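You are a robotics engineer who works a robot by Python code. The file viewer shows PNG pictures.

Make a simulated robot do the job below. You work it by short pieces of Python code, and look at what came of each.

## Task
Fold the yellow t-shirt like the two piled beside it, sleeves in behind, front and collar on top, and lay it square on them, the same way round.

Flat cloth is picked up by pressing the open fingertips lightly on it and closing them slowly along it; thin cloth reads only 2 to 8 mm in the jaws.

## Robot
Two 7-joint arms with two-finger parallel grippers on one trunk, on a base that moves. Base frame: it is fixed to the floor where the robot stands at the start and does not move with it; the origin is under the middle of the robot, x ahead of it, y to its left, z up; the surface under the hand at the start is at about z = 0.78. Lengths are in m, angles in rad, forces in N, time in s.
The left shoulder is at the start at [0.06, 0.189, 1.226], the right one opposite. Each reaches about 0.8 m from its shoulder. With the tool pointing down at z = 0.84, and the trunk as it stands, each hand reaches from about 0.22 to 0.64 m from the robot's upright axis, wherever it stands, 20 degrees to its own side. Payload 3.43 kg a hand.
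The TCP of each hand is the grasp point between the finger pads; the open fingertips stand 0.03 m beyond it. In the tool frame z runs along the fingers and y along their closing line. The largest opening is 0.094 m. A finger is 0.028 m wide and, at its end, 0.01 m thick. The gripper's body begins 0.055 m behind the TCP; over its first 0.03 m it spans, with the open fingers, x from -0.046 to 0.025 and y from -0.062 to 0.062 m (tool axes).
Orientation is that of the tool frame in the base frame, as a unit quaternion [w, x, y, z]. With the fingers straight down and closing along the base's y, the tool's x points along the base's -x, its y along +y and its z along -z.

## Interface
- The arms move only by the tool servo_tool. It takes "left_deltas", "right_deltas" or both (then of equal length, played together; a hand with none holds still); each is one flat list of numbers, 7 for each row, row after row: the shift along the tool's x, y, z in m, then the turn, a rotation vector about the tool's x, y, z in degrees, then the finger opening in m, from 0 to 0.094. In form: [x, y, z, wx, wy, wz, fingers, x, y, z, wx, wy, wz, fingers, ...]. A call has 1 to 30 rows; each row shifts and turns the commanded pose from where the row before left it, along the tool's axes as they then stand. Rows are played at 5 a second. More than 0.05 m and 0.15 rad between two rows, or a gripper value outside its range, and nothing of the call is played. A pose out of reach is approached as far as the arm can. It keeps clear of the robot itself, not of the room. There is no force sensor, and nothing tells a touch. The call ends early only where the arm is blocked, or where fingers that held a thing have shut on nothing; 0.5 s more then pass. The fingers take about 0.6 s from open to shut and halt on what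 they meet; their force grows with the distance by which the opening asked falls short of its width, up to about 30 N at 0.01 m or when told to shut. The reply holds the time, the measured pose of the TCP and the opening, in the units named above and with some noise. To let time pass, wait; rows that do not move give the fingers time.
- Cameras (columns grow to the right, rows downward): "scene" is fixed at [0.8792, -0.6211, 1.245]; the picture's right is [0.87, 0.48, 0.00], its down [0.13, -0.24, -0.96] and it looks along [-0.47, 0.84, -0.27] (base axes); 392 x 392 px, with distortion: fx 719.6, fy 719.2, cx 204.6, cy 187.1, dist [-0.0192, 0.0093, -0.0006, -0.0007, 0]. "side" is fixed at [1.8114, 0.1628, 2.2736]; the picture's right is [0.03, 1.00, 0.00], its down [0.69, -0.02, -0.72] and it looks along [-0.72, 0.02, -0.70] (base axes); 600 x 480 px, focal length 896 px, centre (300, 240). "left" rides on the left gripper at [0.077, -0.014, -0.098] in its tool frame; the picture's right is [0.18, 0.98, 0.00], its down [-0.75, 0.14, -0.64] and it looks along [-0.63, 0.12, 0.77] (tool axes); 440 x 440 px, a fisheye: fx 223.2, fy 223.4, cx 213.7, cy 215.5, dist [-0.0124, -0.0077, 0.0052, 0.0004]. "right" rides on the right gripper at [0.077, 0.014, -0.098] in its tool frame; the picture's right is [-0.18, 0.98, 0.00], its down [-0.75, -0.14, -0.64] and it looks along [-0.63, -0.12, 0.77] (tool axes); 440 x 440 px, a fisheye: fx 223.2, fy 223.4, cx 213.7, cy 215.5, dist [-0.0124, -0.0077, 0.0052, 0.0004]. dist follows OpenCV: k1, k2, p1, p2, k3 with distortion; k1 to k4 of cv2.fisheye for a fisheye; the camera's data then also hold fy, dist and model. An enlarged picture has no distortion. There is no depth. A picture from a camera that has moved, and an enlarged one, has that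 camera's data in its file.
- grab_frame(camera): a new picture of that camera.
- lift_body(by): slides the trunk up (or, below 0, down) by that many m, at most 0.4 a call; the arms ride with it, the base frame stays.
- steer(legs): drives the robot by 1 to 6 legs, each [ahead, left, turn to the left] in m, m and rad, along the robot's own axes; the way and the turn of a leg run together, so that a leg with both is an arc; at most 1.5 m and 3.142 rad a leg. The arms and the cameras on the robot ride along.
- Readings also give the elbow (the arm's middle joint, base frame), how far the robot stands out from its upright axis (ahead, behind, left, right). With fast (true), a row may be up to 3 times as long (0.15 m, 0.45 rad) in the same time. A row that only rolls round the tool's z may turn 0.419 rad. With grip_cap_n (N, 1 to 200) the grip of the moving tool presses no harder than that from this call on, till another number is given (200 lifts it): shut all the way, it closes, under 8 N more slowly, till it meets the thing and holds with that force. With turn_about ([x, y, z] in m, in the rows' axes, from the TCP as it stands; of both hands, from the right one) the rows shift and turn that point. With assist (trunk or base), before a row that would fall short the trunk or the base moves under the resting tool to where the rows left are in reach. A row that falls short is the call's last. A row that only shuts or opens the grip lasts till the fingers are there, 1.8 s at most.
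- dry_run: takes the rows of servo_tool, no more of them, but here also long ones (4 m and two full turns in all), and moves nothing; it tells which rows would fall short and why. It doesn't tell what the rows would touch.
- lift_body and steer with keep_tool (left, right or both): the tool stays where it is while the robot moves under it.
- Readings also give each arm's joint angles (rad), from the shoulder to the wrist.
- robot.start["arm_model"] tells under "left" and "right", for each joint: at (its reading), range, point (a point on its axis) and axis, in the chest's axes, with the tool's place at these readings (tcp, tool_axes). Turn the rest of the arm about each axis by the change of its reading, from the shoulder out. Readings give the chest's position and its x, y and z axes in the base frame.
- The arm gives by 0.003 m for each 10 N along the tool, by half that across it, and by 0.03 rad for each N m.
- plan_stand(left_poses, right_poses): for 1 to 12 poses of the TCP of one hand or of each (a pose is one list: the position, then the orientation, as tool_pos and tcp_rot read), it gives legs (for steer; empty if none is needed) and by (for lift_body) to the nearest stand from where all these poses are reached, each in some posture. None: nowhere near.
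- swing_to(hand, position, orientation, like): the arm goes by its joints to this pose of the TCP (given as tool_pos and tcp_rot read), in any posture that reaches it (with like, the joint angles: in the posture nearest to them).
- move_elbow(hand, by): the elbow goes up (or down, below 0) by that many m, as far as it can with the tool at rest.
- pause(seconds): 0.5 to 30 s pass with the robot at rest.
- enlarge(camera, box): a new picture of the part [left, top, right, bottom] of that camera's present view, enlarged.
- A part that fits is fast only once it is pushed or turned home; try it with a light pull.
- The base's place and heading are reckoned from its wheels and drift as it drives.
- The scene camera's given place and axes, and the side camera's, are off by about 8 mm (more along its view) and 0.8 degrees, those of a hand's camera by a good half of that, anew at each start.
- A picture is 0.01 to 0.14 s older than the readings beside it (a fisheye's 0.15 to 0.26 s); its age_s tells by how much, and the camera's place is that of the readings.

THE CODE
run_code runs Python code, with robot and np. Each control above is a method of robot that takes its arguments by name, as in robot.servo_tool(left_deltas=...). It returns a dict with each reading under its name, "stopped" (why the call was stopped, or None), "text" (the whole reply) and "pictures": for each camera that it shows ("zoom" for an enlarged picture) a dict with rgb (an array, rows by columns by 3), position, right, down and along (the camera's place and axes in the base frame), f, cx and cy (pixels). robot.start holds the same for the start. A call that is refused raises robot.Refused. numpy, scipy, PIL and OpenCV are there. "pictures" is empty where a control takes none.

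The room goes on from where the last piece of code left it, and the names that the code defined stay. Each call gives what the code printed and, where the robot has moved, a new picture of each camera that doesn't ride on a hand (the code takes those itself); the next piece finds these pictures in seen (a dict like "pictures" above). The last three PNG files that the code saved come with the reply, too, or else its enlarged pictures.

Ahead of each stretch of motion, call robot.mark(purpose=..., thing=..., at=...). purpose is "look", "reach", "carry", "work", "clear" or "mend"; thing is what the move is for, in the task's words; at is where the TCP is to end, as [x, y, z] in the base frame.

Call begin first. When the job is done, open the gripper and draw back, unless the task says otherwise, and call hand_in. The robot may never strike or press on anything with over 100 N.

Request:
begin()

```text
The code runs in /workdir/runs/start0.
t: 0.0
left_tool_pos: [0.3013, 0.3694, 1.0577]
left_tcp_rot: [-0.003, -0.003, 1.0, -0.003]
left_gripper_width: 0.094
left_joint angles: [0.642, -0.023, 0.777, 1.84, 0.003, 0.555, -0.639]
left_elbow: [0.1642, 0.267, 1.477]
right_tool_pos: [0.346, 0.0599, 1.0385]
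right_tcp_rot: [0.002, -0.003, 1.0, 0.0]
right_gripper_width: 0.094
right_joint angles: [-0.716, 0.436, 0.36, 1.792, -0.003, 0.55, 0.714]
right_elbow: [0.215, -0.0541, 1.456]
trunk travel left (down, up): [-0.798, 0.192]
robot x, y, heading: [0.0005, -0.0003, -0.007]
stands out: [0.4, 0.23, 0.43, 0.28]
chest position: [0.0012, 0.0015, 1.2257]
chest axes: [[1.0, 0.0, -0.001], [0.0, 1.0, -0.0012], [0.001, 0.0012, 1.0]]
at 0 s; pictures: scene, side
```

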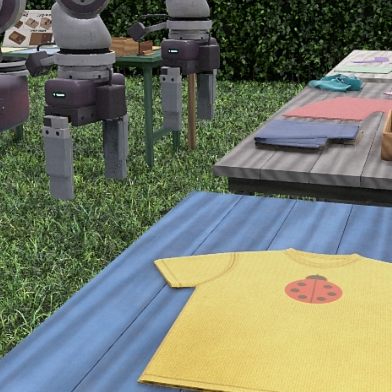

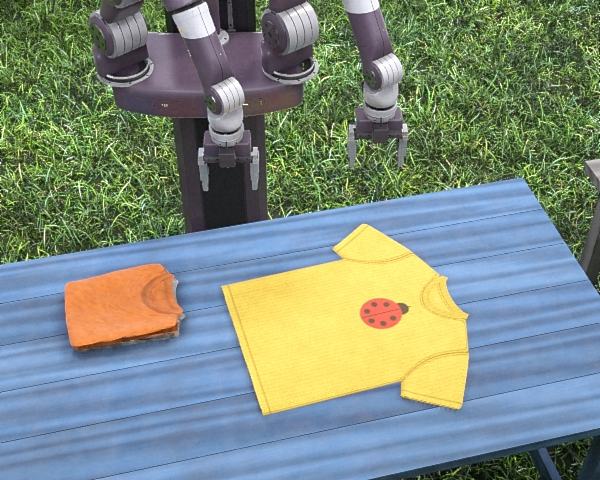

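```python
from PIL import Image
import cv2, json
print(robot.start.keys())
for k,v in robot.start['pictures'].items():
    print(k,{a:(b if a!='rgb' else b.shape) for a,b in v.items()})
print(robot.start['arm_model'])
z1=robot.enlarge(camera='side',box=[40,230,220,380])
z2=robot.enlarge(camera='side',box=[200,200,500,440])
for z,n in ((z1,'z1'),(z2,'z2')):
    p=z['pictures']['zoom']; print({a:(b if a!='rgb' else b.shape) for a,b in p.items()})
    Image.fromarray(p['rgb']).save(n+'.png')
L=robot.grab_frame(camera='left');R=robot.grab_frame(camera='right')
print(L['pictures'].keys())
Image.fromarray(np.hstack([L['pictures']['left']['rgb'],R['pictures']['right']['rgb']])).resize((1760,880),Image.LANCZOS).save('h.png')
```

```text
dict_keys(['stopped', 'text', 't', 'left_tool_pos', 'left_tcp_rot', 'left_gripper_width', 'left_joint angles', 'left_elbow', 'right_tool_pos', 'right_tcp_rot', 'right_gripper_width', 'right_joint angles', 'right_elbow', 'trunk travel left (down, up)', 'robot x, y, heading', 'stands out', 'chest position', 'chest axes', 'pictures', 'arm_model'])
scene {'position': array([ 0.8792, -0.6211,  1.245 ]), 'right': array([0.8747, 0.4847, 0.    ]), 'down': array([ 0.133 , -0.24  , -0.9616]), 'along': array([-0.4661,  0.8411, -0.2744]), 'f': 719.6, 'cx': 204.6, 'cy': 187.1, 'fy': 719.2, 'dist': array([-0.0192,  0.0093, -0.0006, -0.0007,  0.    ]), 'model': 'radial', 'age_s': 0.107, 'rgb': (392, 392, 3)}
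right {'position': array([0.2691, 0.0746, 1.1368]), 'right': array([ 1.768e-01,  9.842e-01, -4.000e-04]), 'down': array([ 0.7519, -0.1349,  0.6453]), 'along': array([ 0.6352, -0.1144, -0.7639]), 'f': 223.2, 'cx': 213.7, 'cy': 215.5, 'fy': 223.4, 'dist': array([-0.0124, -0.0077,  0.0052,  0.0004]), 'model': 'fisheye', 'age_s': 0.198, 'rgb': (440, 440, 3)}
left {'position': array([0.2231, 0.355 , 1.1563]), 'right': array([-0.191 ,  0.9816, -0.0061]), 'down': array([0.7551, 0.1509, 0.6381]), 'along': array([ 0.6273,  0.1173, -0.77  ]), 'f': 223.2, 'cx': 213.7, 'cy': 215.5, 'fy': 223.4, 'dist': array([-0.0124, -0.0077,  0.0052,  0.0004]), 'model': 'fisheye', 'age_s': 0.212, 'rgb': (440, 440, 3)}
side {'position': array([1.8114, 0.1628, 2.2736]), 'right': array([0.0327, 0.9995, 0.    ]), 'down': array([ 0.695 , -0.0227, -0.7186]), 'along': array([-0.7183,  0.0235, -0.6954]), 'f': 895.7, 'cx': 300.0, 'cy': 240.0, 'age_s': 0.063, 'rgb': (480, 600, 3)}
{'left': {'at': [0.64211, -0.02356, 0.77754, 1.83923, 0.00279, 0.55414, -0.63931], 'range': [[-2.25147, 2.25147], [-0.31416, 2.70526], [-0.45379, 1.65806], [0.03491, 2.56563], [-2.86234, 2.86234], [-2.00713, 0.95993], [-3.00197, 3.00197]], 'point': [[0.0589, 0.1875, -0.0993], [0.0588, 0.1874, 0.0007], [0.0556, 0.1849, 0.1594], [0.1628, 0.2651, 0.2516], [0.2227, 0.3099, 0.1959], [0.2997, 0.3675, 0.0391], [0.2995, 0.3673, -0.0309]], 'axis': [[-0.001, -0.0012, 1.0], [-0.5989, 0.8008, 0.0004], [-0.5989, 0.8008, 0.0004], [-0.5989, 0.8008, 0.0004], [-0.4183, -0.3132, 0.8526], [-0.6008, 0.7994, -0.0011], [0.0028, 0.0034, 1.0]], 'slides': [False, False, False, False, False, False, False], 'tcp': [0.2991, 0.3668, -0.1659], 'tool_axes': [[-1.0, -0.0052, 0.0028], [-0.0052, 1.0, -0.0034], [-0.0028, -0.0034, -1.0]]}, 'right': {'at': [-0.71576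, 0.43686, 0.35919, 1.79245, -0.00349, 0.54908, 0.71314], 'range': [[-2.25147, 2.25147], [-0.31416, 2.70526], [-0.45379, 1.65806], [0.03491, 2.56563], [-2.86234, 2.86234], [-2.00713, 0.95993], [-3.00197, 3.00197]], 'point': [[0.0589, -0.1902, -0.0998], [0.0588, -0.1903, 0.0002], [0.1093, -0.1464, 0.1442], [0.2132, -0.0561, 0.2307], [0.2698, -0.0068, 0.1754], [0.3429, 0.0567, 0.019], [0.3432, 0.0569, -0.051]], 'axis': [[0.001, 0.0012, -1.0], [-0.6562, 0.7546, 0.0002], [-0.6562, 0.7546, 0.0002], [-0.6562, 0.7546, 0.0002], [0.3973, 0.3458, -0.8501], [-0.6584, 0.7527, -0.0016], [0.0052, 0.0025, -1.0]], 'slides': [False, False, False, False, False, False, False], 'tcp': [0.3439, 0.0573, -0.186], 'tool_axes': [[-1.0, -0.0055, -0.0053], [-0.0055, 1.0, 0.0025], [0.0052, 0.0025, -1.0]]}}
{'position': array([1.8114, 0.1628, 2.2736]), 'right': array([0.0327, 0.9995, 0.    ]), 'down': array([ 0.695 , -0.0227, -0.7186]), 'along': array([-0.7183,  0.0235, -0.6954]), 'f': 2866.2, 'cx': 844.0, 'cy': 32.0, 'age_s': 0.063, 'rgb': (480, 600, 3)}
{'position': array([1.8114, 0.1628, 2.2736]), 'right': array([0.0327, 0.9995, 0.    ]), 'down': array([ 0.695 , -0.0227, -0.7186]), 'along': array([-0.7183,  0.0235, -0.6954]), 'f': 1791.4, 'cx': 200.0, 'cy': 80.0, 'age_s': 0.063, 'rgb': (480, 600, 3)}
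dict_keys(['left'])
at 0 s; pictures: z1.png, z2.png, h.png
```

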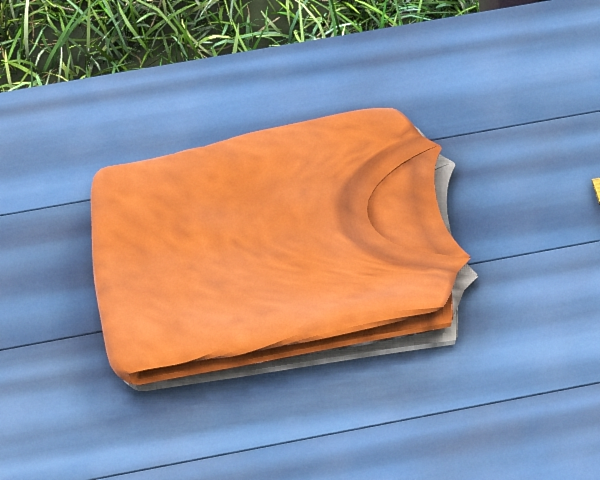

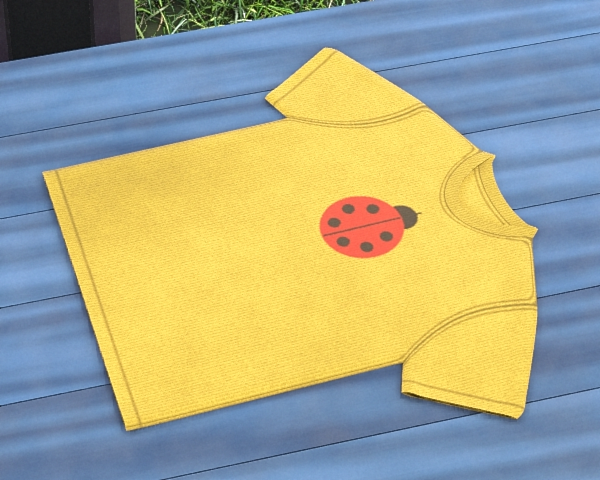

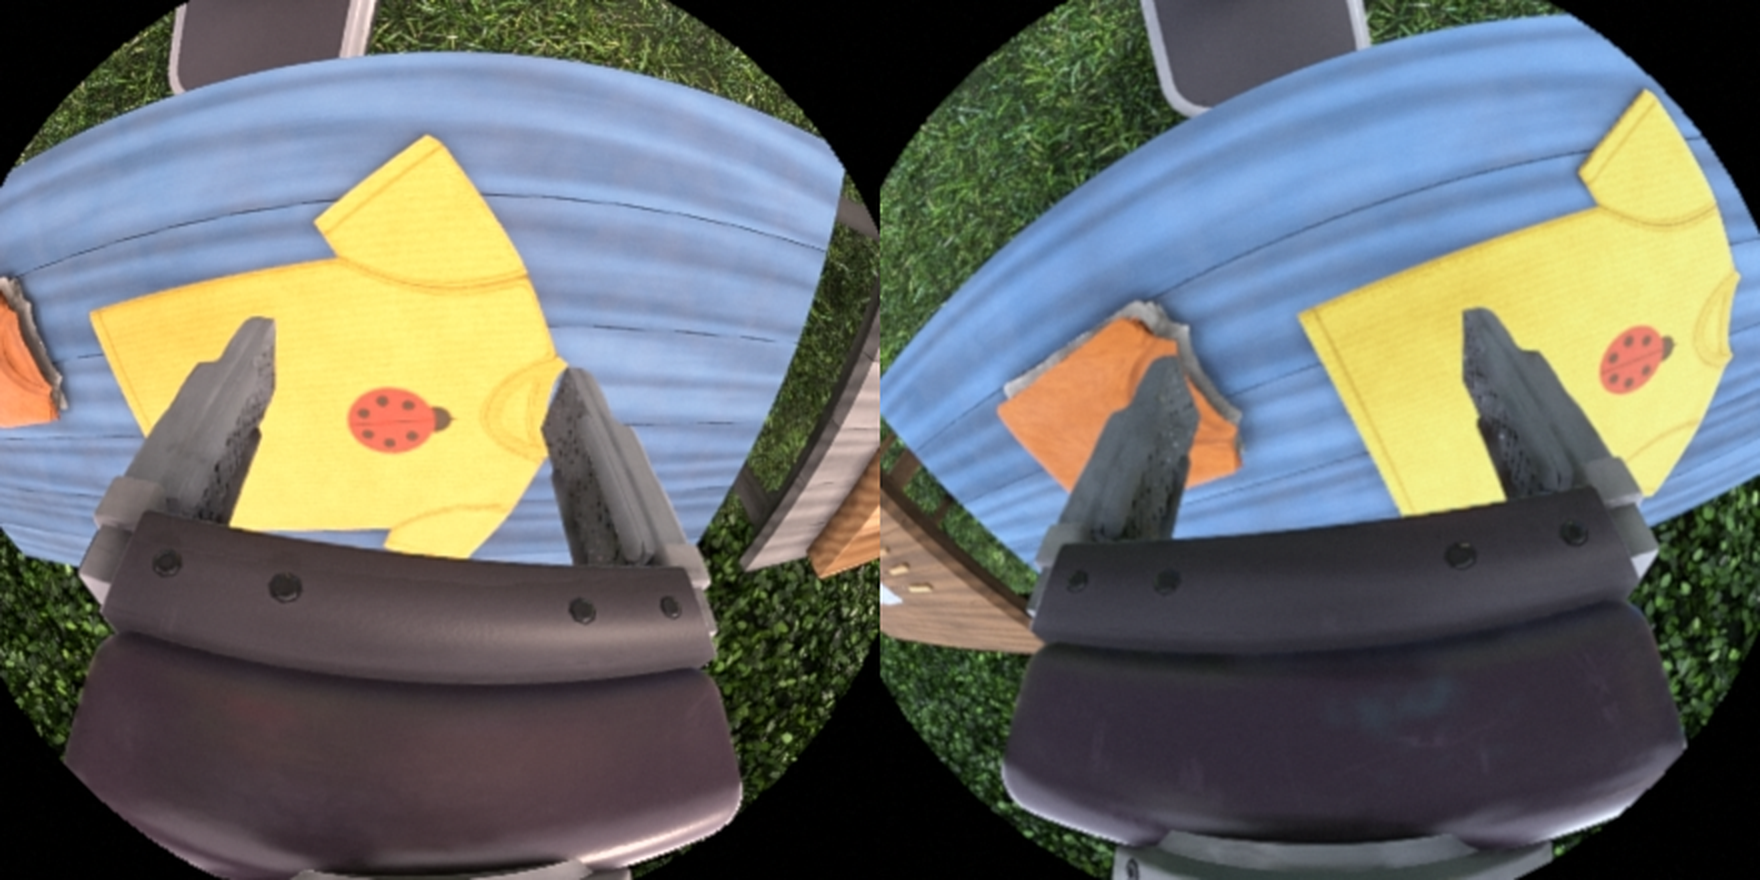

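```python
from scipy.spatial.transform import Rotation as Rot
def proj(p,X):
    X=np.asarray(X,float); d=X-p['position']
    # orthonormal axes
    x=d@p['right']; y=d@p['down']; z=d@p['along']
    fx=p['f']; fy=p.get('fy',fx)
    m=p.get('model')
    if m=='fisheye':
        r=np.hypot(x,y); th=np.arctan2(r,z); k=p['dist']
        td=th*(1+k[0]*th**2+k[1]*th**4+k[2]*th**6+k[3]*th**8)
        s=td/np.maximum(r,1e-9); u=x*s; v=y*s
    else:
        u=x/z; v=y/z
        if m=='radial':
            k1,k2,p1,p2,k3=p['dist']; r2=u*u+v*v; s=1+k1*r2+k2*r2**2+k3*r2**3
            u,v=u*s+2*p1*u*v+p2*(r2+2*u*u), v*s+p1*(r2+2*v*v)+2*p2*u*v
    return np.stack([fx*u+p['cx'],fy*v+p['cy']],-1)
def ray(p,uv):
    fx=p['f']; fy=p.get('fy',fx); m=p.get('model')
    u=(uv[0]-p['cx'])/fx; v=(uv[1]-p['cy'])/fy
    if m=='fisheye':
        td=np.hypot(u,v); th=td; k=p['dist']
        for _ in range(30): th=td/(1+k[0]*th**2+k[1]*th**4+k[2]*th**6+k[3]*th**8)
        d=np.array([np.sin(th)*u/td,np.sin(th)*v/td,np.cos(th)])
    else:
        if m=='radial':
            q=cv2.undistortPoints(np.array([[[u,v]]],float),np.eye(3),np.array(p['dist']))[0,0]; u,v=q
        d=np.array([u,v,1.])
    w=d[0]*p['right']+d[1]*p['down']+d[2]*p['along']
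    return w/np.linalg.norm(w)
def onz(p,uv,z):
    w=ray(p,uv); return p['position']+w*(z-p['position'][2])/w[2]
def tri(obs):
    A=np.zeros((3,3));b=np.zeros(3)
    for p,uv in obs:
        w=ray(p,uv);M=np.eye(3)-np.outer(w,w);A+=M;b+=M@p['position']
    X=np.linalg.solve(A,b)
    return X,[np.round(proj(p,X)-uv,1) for p,uv in obs]
def ortho(p,z,x0=0.15,x1=0.85,y0=-0.45,y1=0.7,res=0.001,grid=True):
    # picture: down = +x, right = +y
    xs=np.arange(x0,x1,res); ys=np.arange(y0,y1,res)
    X=np.stack([*np.meshgrid(xs,ys,indexing='ij'),np.full((len(xs),len(ys)),z)],-1)
    uv=proj(p,X).astype(np.float32)
    im=cv2.remap(p['rgb'],uv[...,0],uv[...,1],cv2.INTER_CUBIC)
    if grid:
        im=im.copy()
        for x in np.arange(np.ceil(x0*10)/10,x1,0.1):
            r=int(round((x-x0)/res)); cv2.line(im,(0,r),(im.shape[1],r),(255,255,255),1); cv2.putText(im,'%.1f'%x,(2,r-2),0,0.45,(255,0,0),1)
        for y in np.arange(np.ceil(y0*10)/10,y1,0.1):
            c=int(round((y-y0)/res)); cv2.line(im,(c,0),(c,im.shape[0]),(255,255,255),1); cv2.putText(im,'%.1f'%y,(c+2,12),0,0.45,(255,0,0),1)
    return im
P0=dict(robot.start['pictures'])
Lp=L['pictures']['left'];Rp=R['pictures']['right'];Z1=z1['pictures']['zoom'];Z2=z2['pictures']['zoom'];Sc=P0['scene']
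h=lambda u,v:np.array([(u+.5)/2-.5,(v+.5)/2-.5])
pts={
'hemN':[(Lp,h(90,313)),(Rp,h(1298-880,316)),(Z2,(43,172))],
'hemF':[(Z2,(126,430)),(Sc,(137,380))],
'slvN_low':[(Lp,h(314,221)),(Rp,h(1578-880,174)),(Z2,(265,98))],
'slvN_top':[(Lp,h(429,135)),(Rp,h(1647-880,89)),(Z2,(331,47))],
'bug':[(Lp,h(391,420)),(Rp,h(1631-880,360)),(Z2,(362,227)),(Sc,(313,291))],
'colN':[(Lp,h(562,358)),(Rp,h(1737-880,271)),(Z2,(494,156)),(Sc,(290,248))],
}
for k,o in pts.items():
    print(k,tri(o))
    if len(o)>2: print('   hands only',tri(o[:2]))
Image.fromarray(ortho(P0['side'],0.78)).save('a.png')
Image.fromarray(ortho(Lp,0.78)).save('b.png')
Image.fromarray(ortho(Rp,0.78)).save('c.png')
```

```text
hemN (array([0.42568946, 0.0321785 , 0.79816823]), [array([2.5, 0.7]), array([-3.4,  0.6]), array([ 0.9, -3.1])])
   hands only (array([0.41673266, 0.03967892, 0.81453379]), [array([0. , 0.6]), array([-0.2, -0.7])])
hemF (array([0.50830095, 0.09570216, 0.6566758 ]), [array([ -21.4, -125.7]), array([85.1, 70.5])])
slvN_low (array([0.31892719, 0.28328264, 0.8002819 ]), [array([3.3, 2.5]), array([-1.1, -1.3]), array([-3.9, -2. ])])
   hands only (array([0.31642326, 0.27934843, 0.80869673]), [array([-0.1,  2. ]), array([-0.4, -2. ])])
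slvN_top (array([0.23442092, 0.36415368, 0.79871378]), [array([5.5, 2.7]), array([-0.3, -0.8]), array([-7. , -0.7])])
   hands only (array([0.2341513 , 0.35567714, 0.8088296 ]), [array([-0.1,  1.7]), array([-0.3, -1.5])])
bug (array([0.51860556, 0.3787046 , 0.78508568]), [array([3.9, 1. ]), array([-3.7, -1.2]), array([-4.1,  4.3]), array([-1.3, -6.2])])
   hands only (array([0.50375692, 0.36949429, 0.80698866]), [array([-0.1,  1.4]), array([-0.3, -1.3])])
colN (array([0.41235219, 0.53856609, 0.78080471]), [array([5.6, 2.5]), array([-3.1, -0.8]), array([-6. ,  4.2]), array([-1.7, -3.2])])
   hands only (array([0.39953112, 0.51355263, 0.80802496]), [array([-0.2,  1.6]), array([-0.3, -1.4])])
at 0 s; pictures: a.png, b.png, c.png
```

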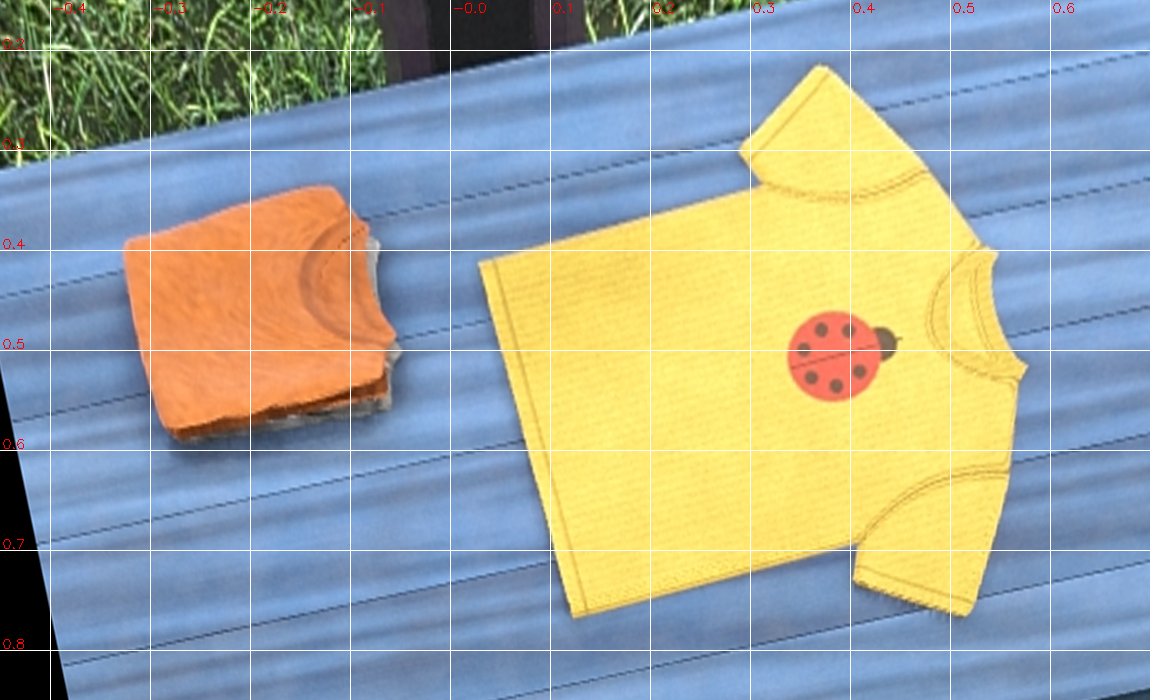

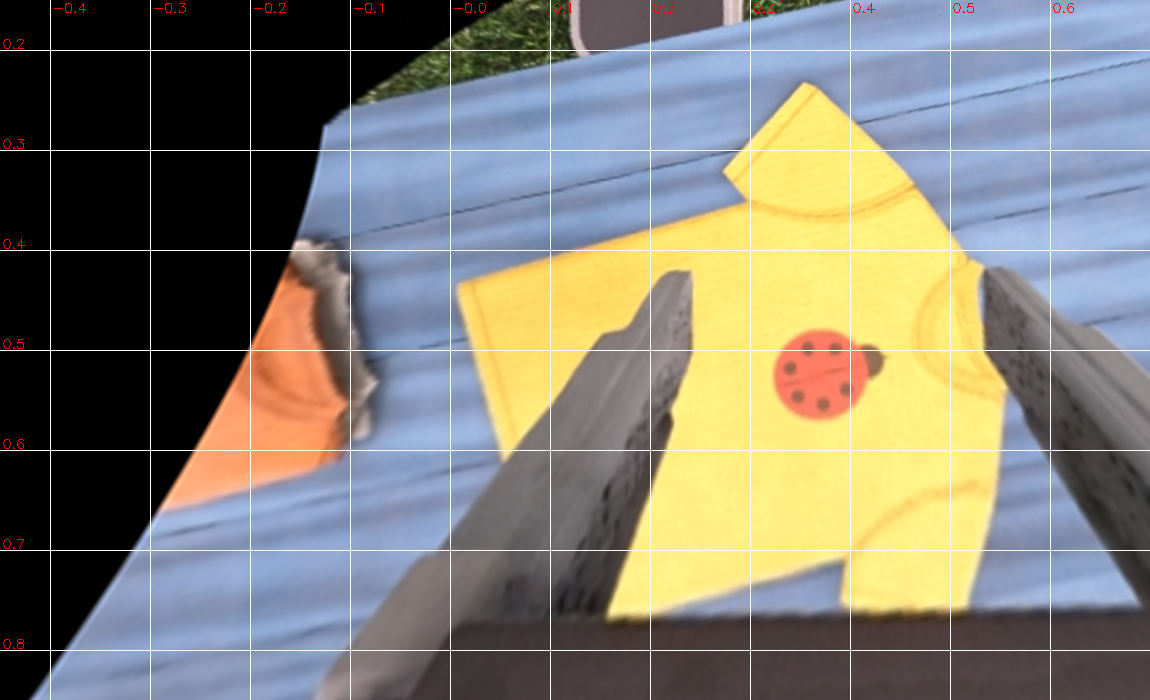

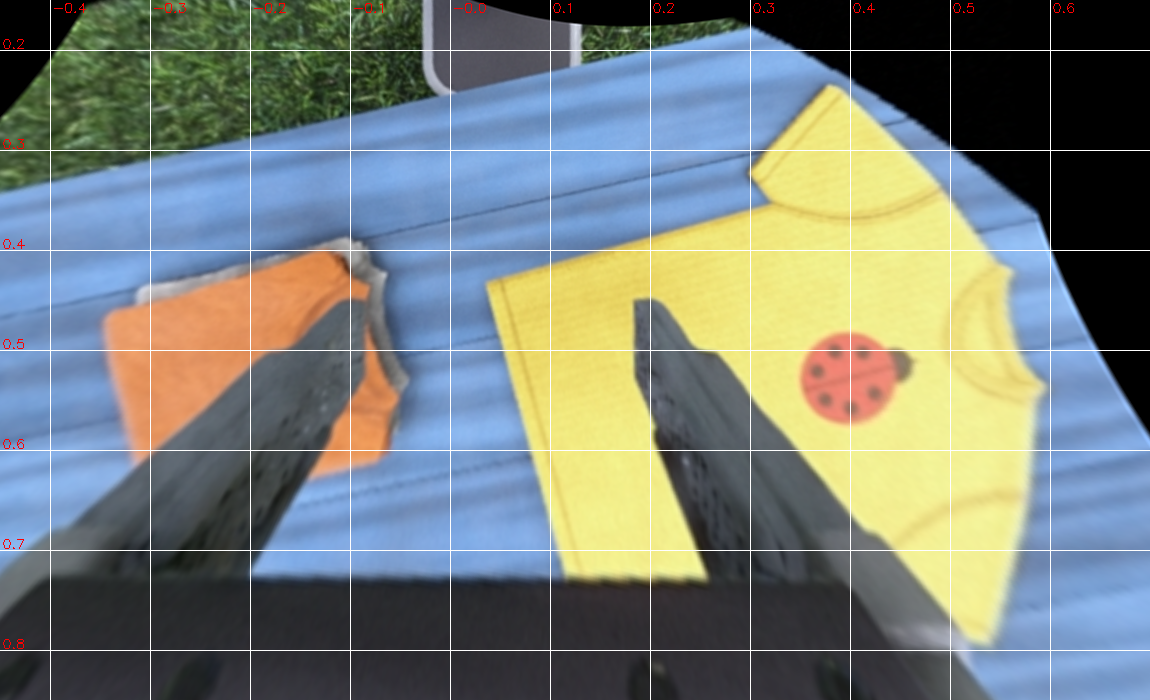

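```python
def zoom(cam,box): return robot.enlarge(camera=cam,box=box)['pictures']['zoom']
Za=zoom('side',[180,120,280,200]); Zb=zoom('side',[330,100,430,180]); Zc=zoom('scene',[30,60,230,260])
def tool(r,hand):
    q=r[hand+'_tcp_rot']; return np.array(r[hand+'_tool_pos']),Rot.from_quat([q[1],q[2],q[3],q[0]])
def tipmodel(r,hand):
    p,Rr=tool(r,hand); w=r[hand+'_gripper_width']/2
    return np.array([p+Rr.apply([0,s*(w+0.005),0.03]) for s in(-1,1)])
def draw(p,X,scale=1):
    im=cv2.resize(p['rgb'],None,fx=scale,fy=scale,interpolation=cv2.INTER_CUBIC)
    for uv in proj(p,X):
        cv2.drawMarker(im,tuple(int(round((a+.5)*scale-.5)) for a in uv),(255,0,0),cv2.MARKER_CROSS,10,1)
    return im
T=np.vstack([tipmodel(robot.start,'left'),tipmodel(robot.start,'right')])
print(T)
for Z in (Za,Zb,Zc,Lp,Rp): print(Z['rgb'].shape,np.round(proj(Z,T),1).tolist())
Image.fromarray(np.hstack([draw(Za,T),draw(Zb,T)])).save('a.png')
Image.fromarray(draw(Zc,T,2)).save('b.png')
Image.fromarray(np.hstack([draw(Lp,T,4)[500:1000,400:1300],draw(Rp,T,4)[500:1000,400:1300]])).save('c.png')
```

```text
[[0.30143347 0.31722134 1.02801214]
 [0.30080762 0.42121759 1.02739002]
 [0.34643199 0.0079013  1.00850086]
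 [0.345808   0.11189942 1.00849962]]
(480, 600, 3) [[1008.6, 285.9], [1293.4, 280.2], [155.0, 425.9], [445.1, 418.6]]
(480, 600, 3) [[108.6, 405.9], [393.4, 400.2], [-745.0, 545.9], [-454.9, 538.6]]
(392, 392, 3) [[278.3, 131.3], [341.2, 111.3], [72.6, 258.3], [173.5, 219.5]]
(440, 440, 3) [[138.2, 173.6], [284.0, 196.7], [-43.0, 177.6], [-8.1, 182.9]]
(440, 440, 3) [[482.3, 129.1], [511.4, 135.2], [141.8, 193.8], [288.3, 170.7]]
at 0 s; pictures: a.png, b.png, c.png
```

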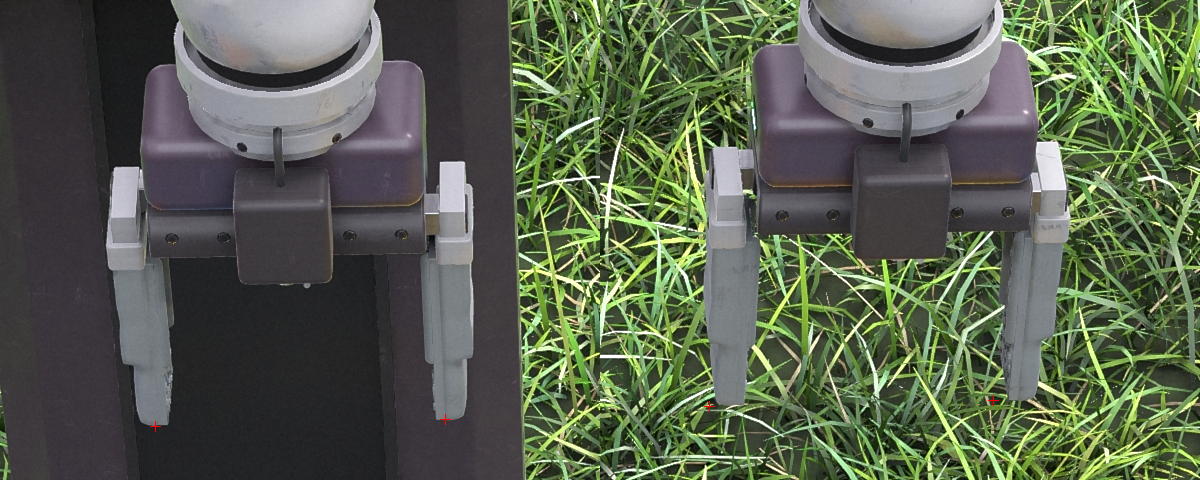

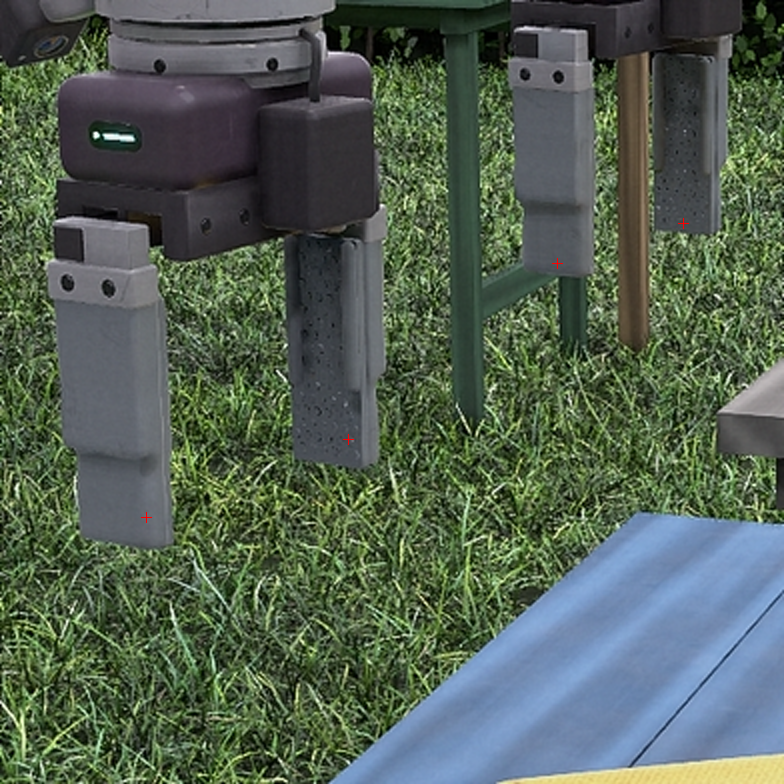

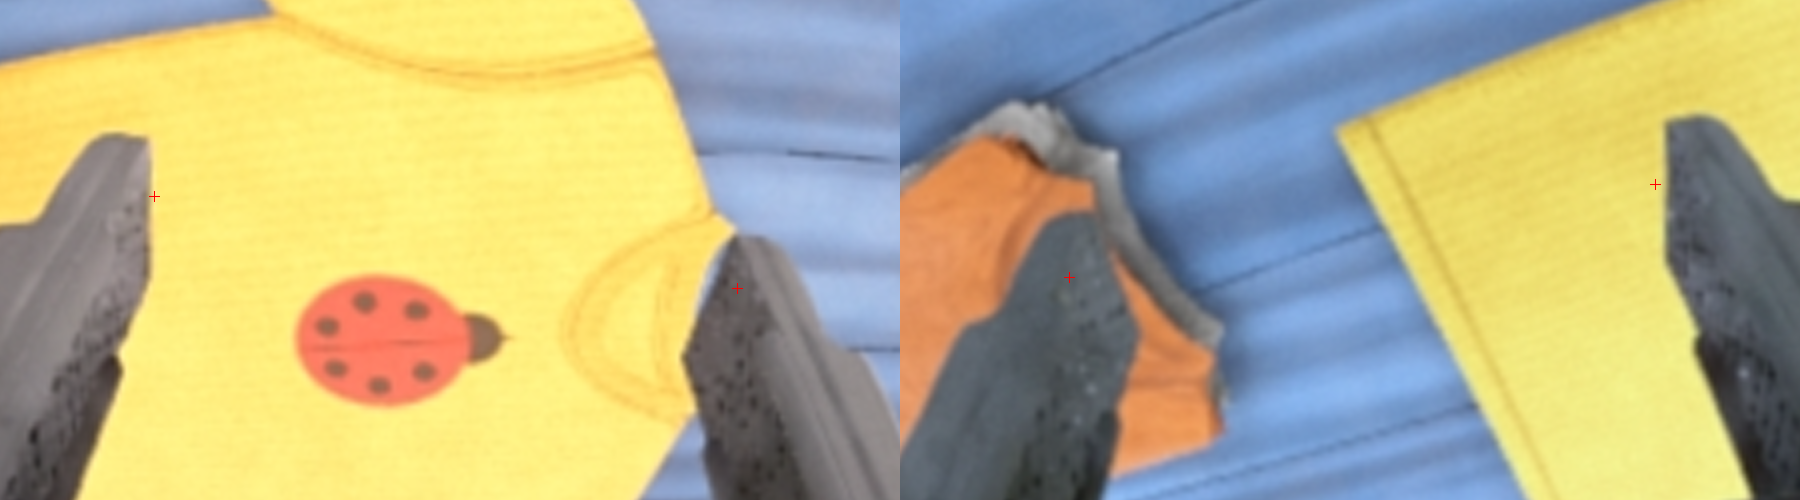

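```python
from scipy.optimize import least_squares
def corr(p,c):
    # c: 3 shift + 3 rot in the camera's own axes
    A=np.stack([p['right'],p['down'],p['along']],1); U,_,Vt=np.linalg.svd(A); A=U@Vt
    q=dict(p); q['position']=p['position']+A@c[:3]; B=A@Rot.from_rotvec(c[3:]).as_matrix()
    q['right'],q['down'],q['along']=B.T; return q
s2=lambda u,v:np.array([(u+.5)/2-.5,(v+.5)/2-.5]); s4=lambda u,v:np.array([(u+400+.5)/4-.5,(v+500+.5)/4-.5])
S0=robot.start
tipobs=[ # cam, pic, hand, reading, toolpoint, uv, sigma
('side',Za,'right',S0,(-.014,-.052,.03),(153,425),3),('side',Za,'right',S0,(-.014,.052,.03),(449,419),3),
('side',Zb,'left',S0,(-.014,-.052,.03),(130,405),3),('side',Zb,'left',S0,(-.014,.052,.03),(422,400),3),
('scene',Zc,'right',S0,(.014,-.057,.03),s2(79,541),2),('scene',Zc,'right',S0,(-.014,-.057,.03),s2(165,548),2),
('scene',Zc,'right',S0,(.014,.047,.03),s2(294,461),2),('scene',Zc,'right',S0,(-.014,.047,.03),s2(366,469),2),
('scene',Zc,'left',S0,(.014,-.057,.03),s2(523,273),2),('scene',Zc,'left',S0,(-.014,-.057,.03),s2(587,277),2),
('scene',Zc,'left',S0,(.014,.047,.03),s2(656,230),2),('scene',Zc,'left',S0,(-.014,.047,.03),s2(714,235),2),
('left',Lp,'left',S0,(.014,-.047,.03),s4(150,138),1),('left',Lp,'left',S0,(-.014,-.047,.03),s4(150,277),1),
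('left',Lp,'left',S0,(.014,.047,.03),s4(737,235),1),('left',Lp,'left',S0,(-.014,.047,.03),s4(683,356),1),
('right',Rp,'right',S0,(.014,-.047,.03),s4(196,211),1),('right',Rp,'right',S0,(-.014,-.047,.03),s4(240,335),1),
('right',Rp,'right',S0,(.014,.047,.03),s4(766,120),1),('right',Rp,'right',S0,(-.014,.047,.03),s4(766,262),1)]
ptobs={
'hemN':[('left',Lp,h(90,313),.7),('right',Rp,s4(1335-900,130),.7),('side',Z2,(43,172),1.5),('scene',Sc,(137,380),1.5)],
'slvN_low':[('left',Lp,h(314,221),.7),('right',Rp,h(1578-880,174),.7),('side',Z2,(265,98),1.5),('scene',Sc,(171,287),1.5)],
'slvN_top':[('left',Lp,h(429,135),.7),('right',Rp,h(1647-880,89),.7),('side',Z2,(331,47),1.5),('scene',Sc,(154,261),1.5)],
'bug':[('left',Lp,s4(385,341),.7),('right',Rp,h(1631-880,360),.7),('side',Z2,(362,227),1.5),('scene',Sc,(313,291),1.5)],
'colN':[('left',Lp,s4(718,212),1.5),('right',Rp,h(1735-880,268),1.5),('side',Z2,(483,151),3),('scene',Sc,(290,248),2)],
'pitN':[('left',Lp,h(335,258),.7),('right',Rp,h(1597-880,207),.7),('side',Z2,(286,118),1.5),('scene',Sc,(196,286),1.5)],
'slvF_top':[('side',Z2,(520,418),1.5)],
}
cams=['side','scene','left','right']; names=list(ptobs)
def resid(x):
    C={c:x[6*i:6*i+6] for i,c in enumerate(cams)}; off={'left':x[24:27],'right':x[27:30]}; zt=x[30]; r=[]
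    def pic(c,p):
        q=corr(p,C[c])
        if c in off: q['position']=q['position']+off[c]
        return q
    for c in cams:
        sp,sr=(0.006,np.radians(.6)) if c in('side','scene') else (0.003,np.radians(.4))
        r+=list(C[c][:3]/(sp*np.array([1,1,2])))+list(C[c][3:]/sr)
    r+=list(x[24:30]/0.003)+[(zt-0.784)/0.008]
    for c,p,hd,rd,tp,uv,s in tipobs:
        P,Rr=tool(rd,hd); r+=list((proj(pic(c,p),P+Rr.apply(tp)+off[hd])-uv)/s)
    for i,n in enumerate(names):
        X=np.r_[x[31+2*i:33+2*i],zt]
        for c,p,uv,s in ptobs[n]: r+=list((proj(pic(c,p),X)-uv)/s)
    return np.array(r)
x0=np.r_[np.zeros(30),0.784,np.concatenate([onz(ptobs[n][0][1],ptobs[n][0][2],0.784)[:2] for n in names])]
sol=least_squares(resid,x0,x_scale=0.01,loss='soft_l1'); x=sol.x
CAL={c:x[6*i:6*i+6] for i,c in enumerate(cams)}; OFF={'left':x[24:27],'right':x[27:30]}
for c in cams: print(c,np.round(CAL[c][:3]*1000,1),np.round(np.degrees(CAL[c][3:]),2))
cov=np.linalg.inv(sol.jac.T@sol.jac)
print(OFF,'zt',x[30],np.sqrt(cov[30,30]))
for i,n in enumerate(names): print(n,np.round(x[31+2*i:33+2*i],4))
print(np.round(resid(x),1))
```

```text
side [ 2.3 -0.3 16.4] [-0.26 -0.22 -0.17]
scene [ 0.5 -4.1 12.1] [ 0.08 -0.06 -0.14]
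left [ 2.1 -3.4  6.8] [-0.15  0.29  0.54]
right [-5.4 -1.2  3. ] [ 0.04 -0.17 -0.17]
{'left': array([0.00126892, 0.00099165, 0.00094896]), 'right': array([-0.00043766, -0.00326168, -0.00126612])} zt 0.7836707694149402 0.0028928756379076066
hemN [0.4282 0.0264]
slvN_low [0.3203 0.2821]
slvN_top [0.2342 0.3629]
bug [0.5186 0.3772]
colN [0.409  0.5253]
pitN [0.3511 0.3038]
slvF_top [0.7736 0.5103]
[ 0.4 -0.1  1.4 -0.4 -0.4 -0.3  0.1 -0.7  1.   0.1 -0.1 -0.2  0.7 -1.1
  1.1 -0.4  0.7  1.4 -1.8 -0.4  0.5  0.1 -0.4 -0.4  0.4  0.3  0.3 -0.1
 -1.1 -0.4 -0.   0.5  0.3 -0.2  0.1  0.9 -0.2 -0.  -0.2  1.  -0.7 -1.7
  0.8  0.  -0.7 -0.3  0.   0.6 -0.6 -0.1  0.2 -0.3  0.1 -0.3  0.4  0.1
 -0.4  0.5  1.5 -0.4 -2.  -0.5  0.2 -0.5 -0.6  1.4  0.8 -0.1 -0.4 -0.3
  0.4 -0.3 -0.3  0.   0.  -0.2 -0.1  0.6 -0.1  0.1  0.1 -0.3 -1.2  0.
  0.9  1.   0.2  0.5 -0.4  0.   0.3 -1.8  0.4  0.3 -0.2 -0.2  0.9  0.2
 -0.1 -0.  -0.6 -0.1 -0.1  0.3  0.4 -0.   0.9  0.1 -0.3 -2.5  0.6  0.4
 -0.  -0.1  0.  -0.5 -0.1  0.2  0.2 -0.   0. ]
at 0 s; pictures: none, as the robot has not moved
```

```python
def C_(cam,p):
    q=corr(p,CAL[cam])
    return q
Z2c=C_('side',Z2); Z1c=C_('side',Z1)
sp={'hemN':(43,172),'hemF':(126,430),'pitN':(286,118),'pitF':(404,360),'shN':(426,105),'shF':(537,309),'colN':(494,156),'colF':(538,230),
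    'slN':(331,47),'slF':(520,418),'slNl':(265,98),'slFl':(403,394),'bug':(362,227)}
W={k:onz(Z2c,v,0.784) for k,v in sp.items()}
mid=lambda a,b:(W[a]+W[b])/2
ax=mid('colN','colF')-mid('hemN','hemF'); print('axis',np.degrees(np.arctan2(-ax[0],ax[1])),np.linalg.norm(ax))
for a,b in(('hemN','hemF'),('pitN','pitF'),('shN','shF'),('colN','colF'),('slN','slF')):
    d=W[b]-W[a]; print(a,np.degrees(np.arctan2(d[1],d[0])).round(1),np.linalg.norm(d).round(4))
TH=np.arctan2(-ax[0],ax[1]); U=np.array([np.cos(TH),np.sin(TH),0]); V=np.array([-np.sin(TH),np.cos(TH),0]); Zh=np.array([0,0,1.])
def uvz(X): X=np.asarray(X); return np.stack([X@U,X@V,X[...,2]],-1)
def xyz(a): a=np.asarray(a,float); return a[...,0:1]*U+a[...,1:2]*V+a[...,2:3]*Zh
for k in W: print(k,uvz(W[k]).round(4))
def orthouv(p,z,u0=0.15,u1=0.85,v0=-0.55,v1=0.55,res=0.001,step=0.05,grid=True):
    us=np.arange(u0,u1,res); vs=np.arange(v0,v1,res)
    X=xyz(np.stack([*np.meshgrid(us,vs,indexing='ij'),np.full((len(us),len(vs)),z)],-1))
    uv=proj(p,X).astype(np.float32)
    im=cv2.remap(p['rgb'],uv[...,0],uv[...,1],cv2.INTER_CUBIC)
    if grid:
        ov=im.copy()
        for x in np.arange(np.ceil(u0/step-1e-6)*step,u1,step):
            r=int(round((x-u0)/res)); cv2.line(ov,(0,r),(im.shape[1],r),(255,255,255),1)
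        for y in np.arange(np.ceil(v0/step-1e-6)*step,v1,step):
            c=int(round((y-v0)/res)); cv2.line(ov,(c,0),(c,im.shape[0]),(255,255,255),1)
        im=cv2.addWeighted(im,.6,ov,.4,0)
        for x in np.arange(np.ceil(u0/step-1e-6)*step,u1,step): cv2.putText(im,'%.2f'%x,(2,int(round((x-u0)/res))-2),0,0.4,(255,0,0),1)
        for y in np.arange(np.ceil(v0/step-1e-6)*step,v1,step): cv2.putText(im,'%.2f'%y,(int(round((y-v0)/res))+2,12),0,0.4,(255,0,0),1)
    return im
Image.fromarray(orthouv(C_('side',P0['side']),0.784)).save('a.png')
# pile corners
Rc=C_('right',Rp);Lc=C_('left',Lp)
Zp=zoom('side',[100,250,200,330]);Zq=zoom('side',[60,290,200,370])
Zr=zoom('right',[50,130,200,280])
Image.fromarray(np.hstack([Zp['rgb'],Zq['rgb']])).save('b.png')
Image.fromarray(cv2.resize(Zr['rgb'],None,fx=2,fy=2,interpolation=cv2.INTER_CUBIC)).save('c.png')
print({a:(b if a!='rgb' else b.shape) for a,b in Zr.items()})
```

```text
axis 15.038337654621387 0.49549183442609707
hemN 15.1 0.3605
pitN 15.8 0.3618
shN 14.9 0.3135
colN 15.9 0.1158
slN 14.9 0.5589
hemN [ 0.4211 -0.0855  0.784 ]
hemF [ 0.7816 -0.0853  0.784 ]
pitN [0.4188 0.2029 0.784 ]
pitF [0.7806 0.2078 0.784 ]
shN [0.4454 0.3658 0.784 ]
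shF [0.7589 0.3648 0.784 ]
colN [0.5434 0.4092 0.784 ]
colF [0.6592 0.411  0.784 ]
slN [0.3208 0.293  0.784 ]
slF [0.8797 0.292  0.784 ]
slNl [0.3807 0.1898 0.784 ]
slFl [0.8195 0.1916 0.784 ]
bug [0.6003 0.2291 0.784 ]
{'position': array([0.2691, 0.0746, 1.1368]), 'right': array([ 1.768e-01,  9.842e-01, -4.000e-04]), 'down': array([ 0.7519, -0.1349,  0.6453]), 'along': array([ 0.6352, -0.1144, -0.7639]), 'f': 478.4, 'cx': 469.1, 'cy': 252.8, 'age_s': 0.198, 'rgb': (440, 440, 3)}
at 0 s; pictures: a.png, b.png, c.png
```

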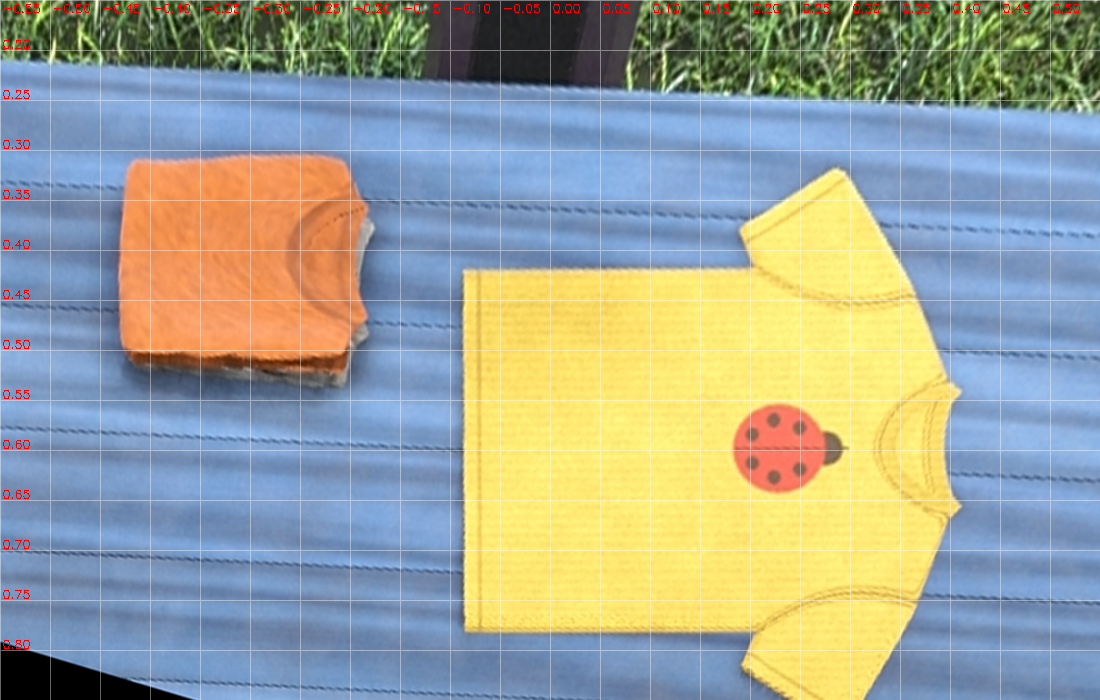

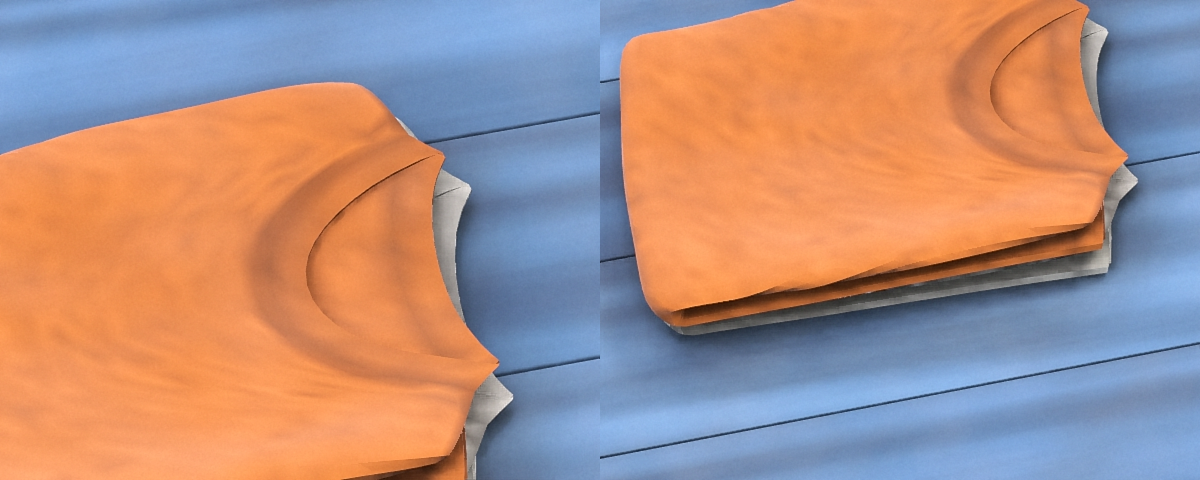

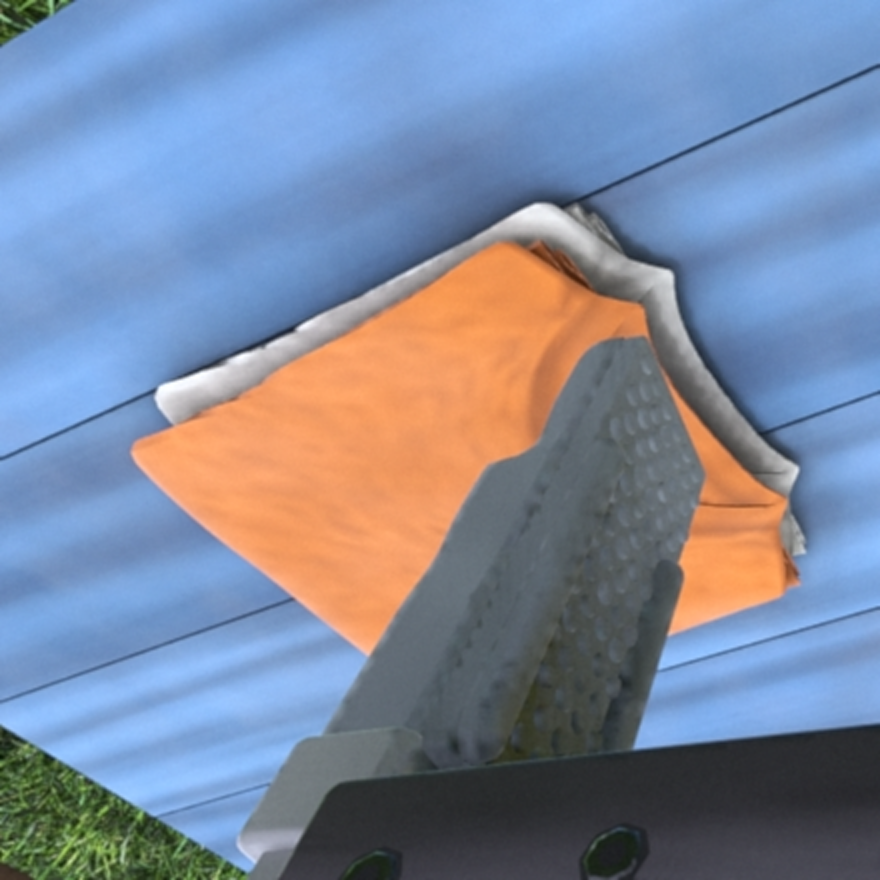

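```python
Zrc=C_('right',Zr); Zrc['position']=Zrc['position']+OFF['right']
Zpc=C_('side',Zp); Zqc=C_('side',Zq)
for n,o in {'o_colN':[(Zrc,s2(642,305)),(Zpc,(444,155))],'o_colF':[(Zrc,s2(787,500)),(Zpc,(499,363))],
 'g_colN':[(Zrc,s2(671,271)),(Zpc,(471,188))],'g_colF':[(Zrc,s2(799,469)),(Zpc,(513,399))],
 'o_foldN':[(Zrc,s2(134,450)),(Zqc,(626-600,42))],'o_shF':[(Zrc,s2(785,593)),(Zpc,(446,458))],'o_shN':[(Zrc,s2(510,243)),(Zpc,(352,85))],
 'g_hemF':[(Zrc,s2(806,552)),(Zqc,(1110-600,266))]}.items():
    X,e=tri(o); print(n,uvz(X).round(4),e)
def quat(Rr): q=Rr.as_quat(); return [q[3],q[0],q[1],q[2]]
def Rtool(xdir,zdir=(0,0,-1)):
    z=np.array(zdir,float); z/=np.linalg.norm(z); x=np.array(xdir,float); x-=z*(x@z); x/=np.linalg.norm(x)
    return Rot.from_matrix(np.stack([x,np.cross(z,x),z],1))
RL=Rtool(V); RR=Rtool(-V)
def pose(a,Rr): return [float(t) for t in list(xyz(a))+quat(Rr)]
for us in ([(0.5,.81),(0.7,1.04),(0.42,.82)],[(0.5,.81),(0.66,1.04),(0.42,.82),(0.62,.81)],[(0.5,.81),(0.6,1.04),(0.38,.82),(0.58,.81)]):
    r=robot.plan_stand(left_poses=[pose((u,0.368,z),RL) for u,z in us],right_poses=[pose((u,-0.068,z),RR) for u,z in us])
    print(r['text'] if r else r)
Image.fromarray(Rp['rgb']).resize((1100,1100),Image.LANCZOS).save('a.png')
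Image.fromarray(zoom('side',[80,0,340,240])['rgb']).save('b.png')
Image.fromarray(zoom('side',[440,340,600,480])['rgb']).save('c.png')
```

```text
o_colN [ 0.3854 -0.1831  0.8102] [array([-1.3,  0.2]), array([2.5, 0.9])]
o_colF [ 0.4911 -0.1836  0.8093] [array([-1. ,  0.2]), array([2.5, 0.6])]
g_colN [ 0.3852 -0.175   0.7896] [array([-1.1,  0.2]), array([2.1, 0.7])]
g_colF [ 0.4912 -0.1803  0.7887] [array([-1. ,  0.2]), array([2.6, 0.6])]
o_foldN [ 0.3482 -0.415   0.8152] [array([-4.1,  0.5]), array([3.9, 3.6])]
o_shF [ 0.5353 -0.2105  0.8159] [array([-1.2,  0.3]), array([3.1, 0.8])]
o_shN [ 0.344  -0.2093  0.8139] [array([-2.3,  0.2]), array([3.7, 1.8])]
g_hemF [ 0.539  -0.2045  0.7865] [array([-0.7,  0.1]), array([1.3, 0.3])]
legs: [[0.225, 0.075, 0.0]]
by: 0.0
legs: [[0.15, 0.15, 0.0]]
by: 0.0
legs: [[0.15, 0.075, 0.0]]
by: 0.0
at 0 s; pictures: scene, side, a.png, b.png, c.png
```

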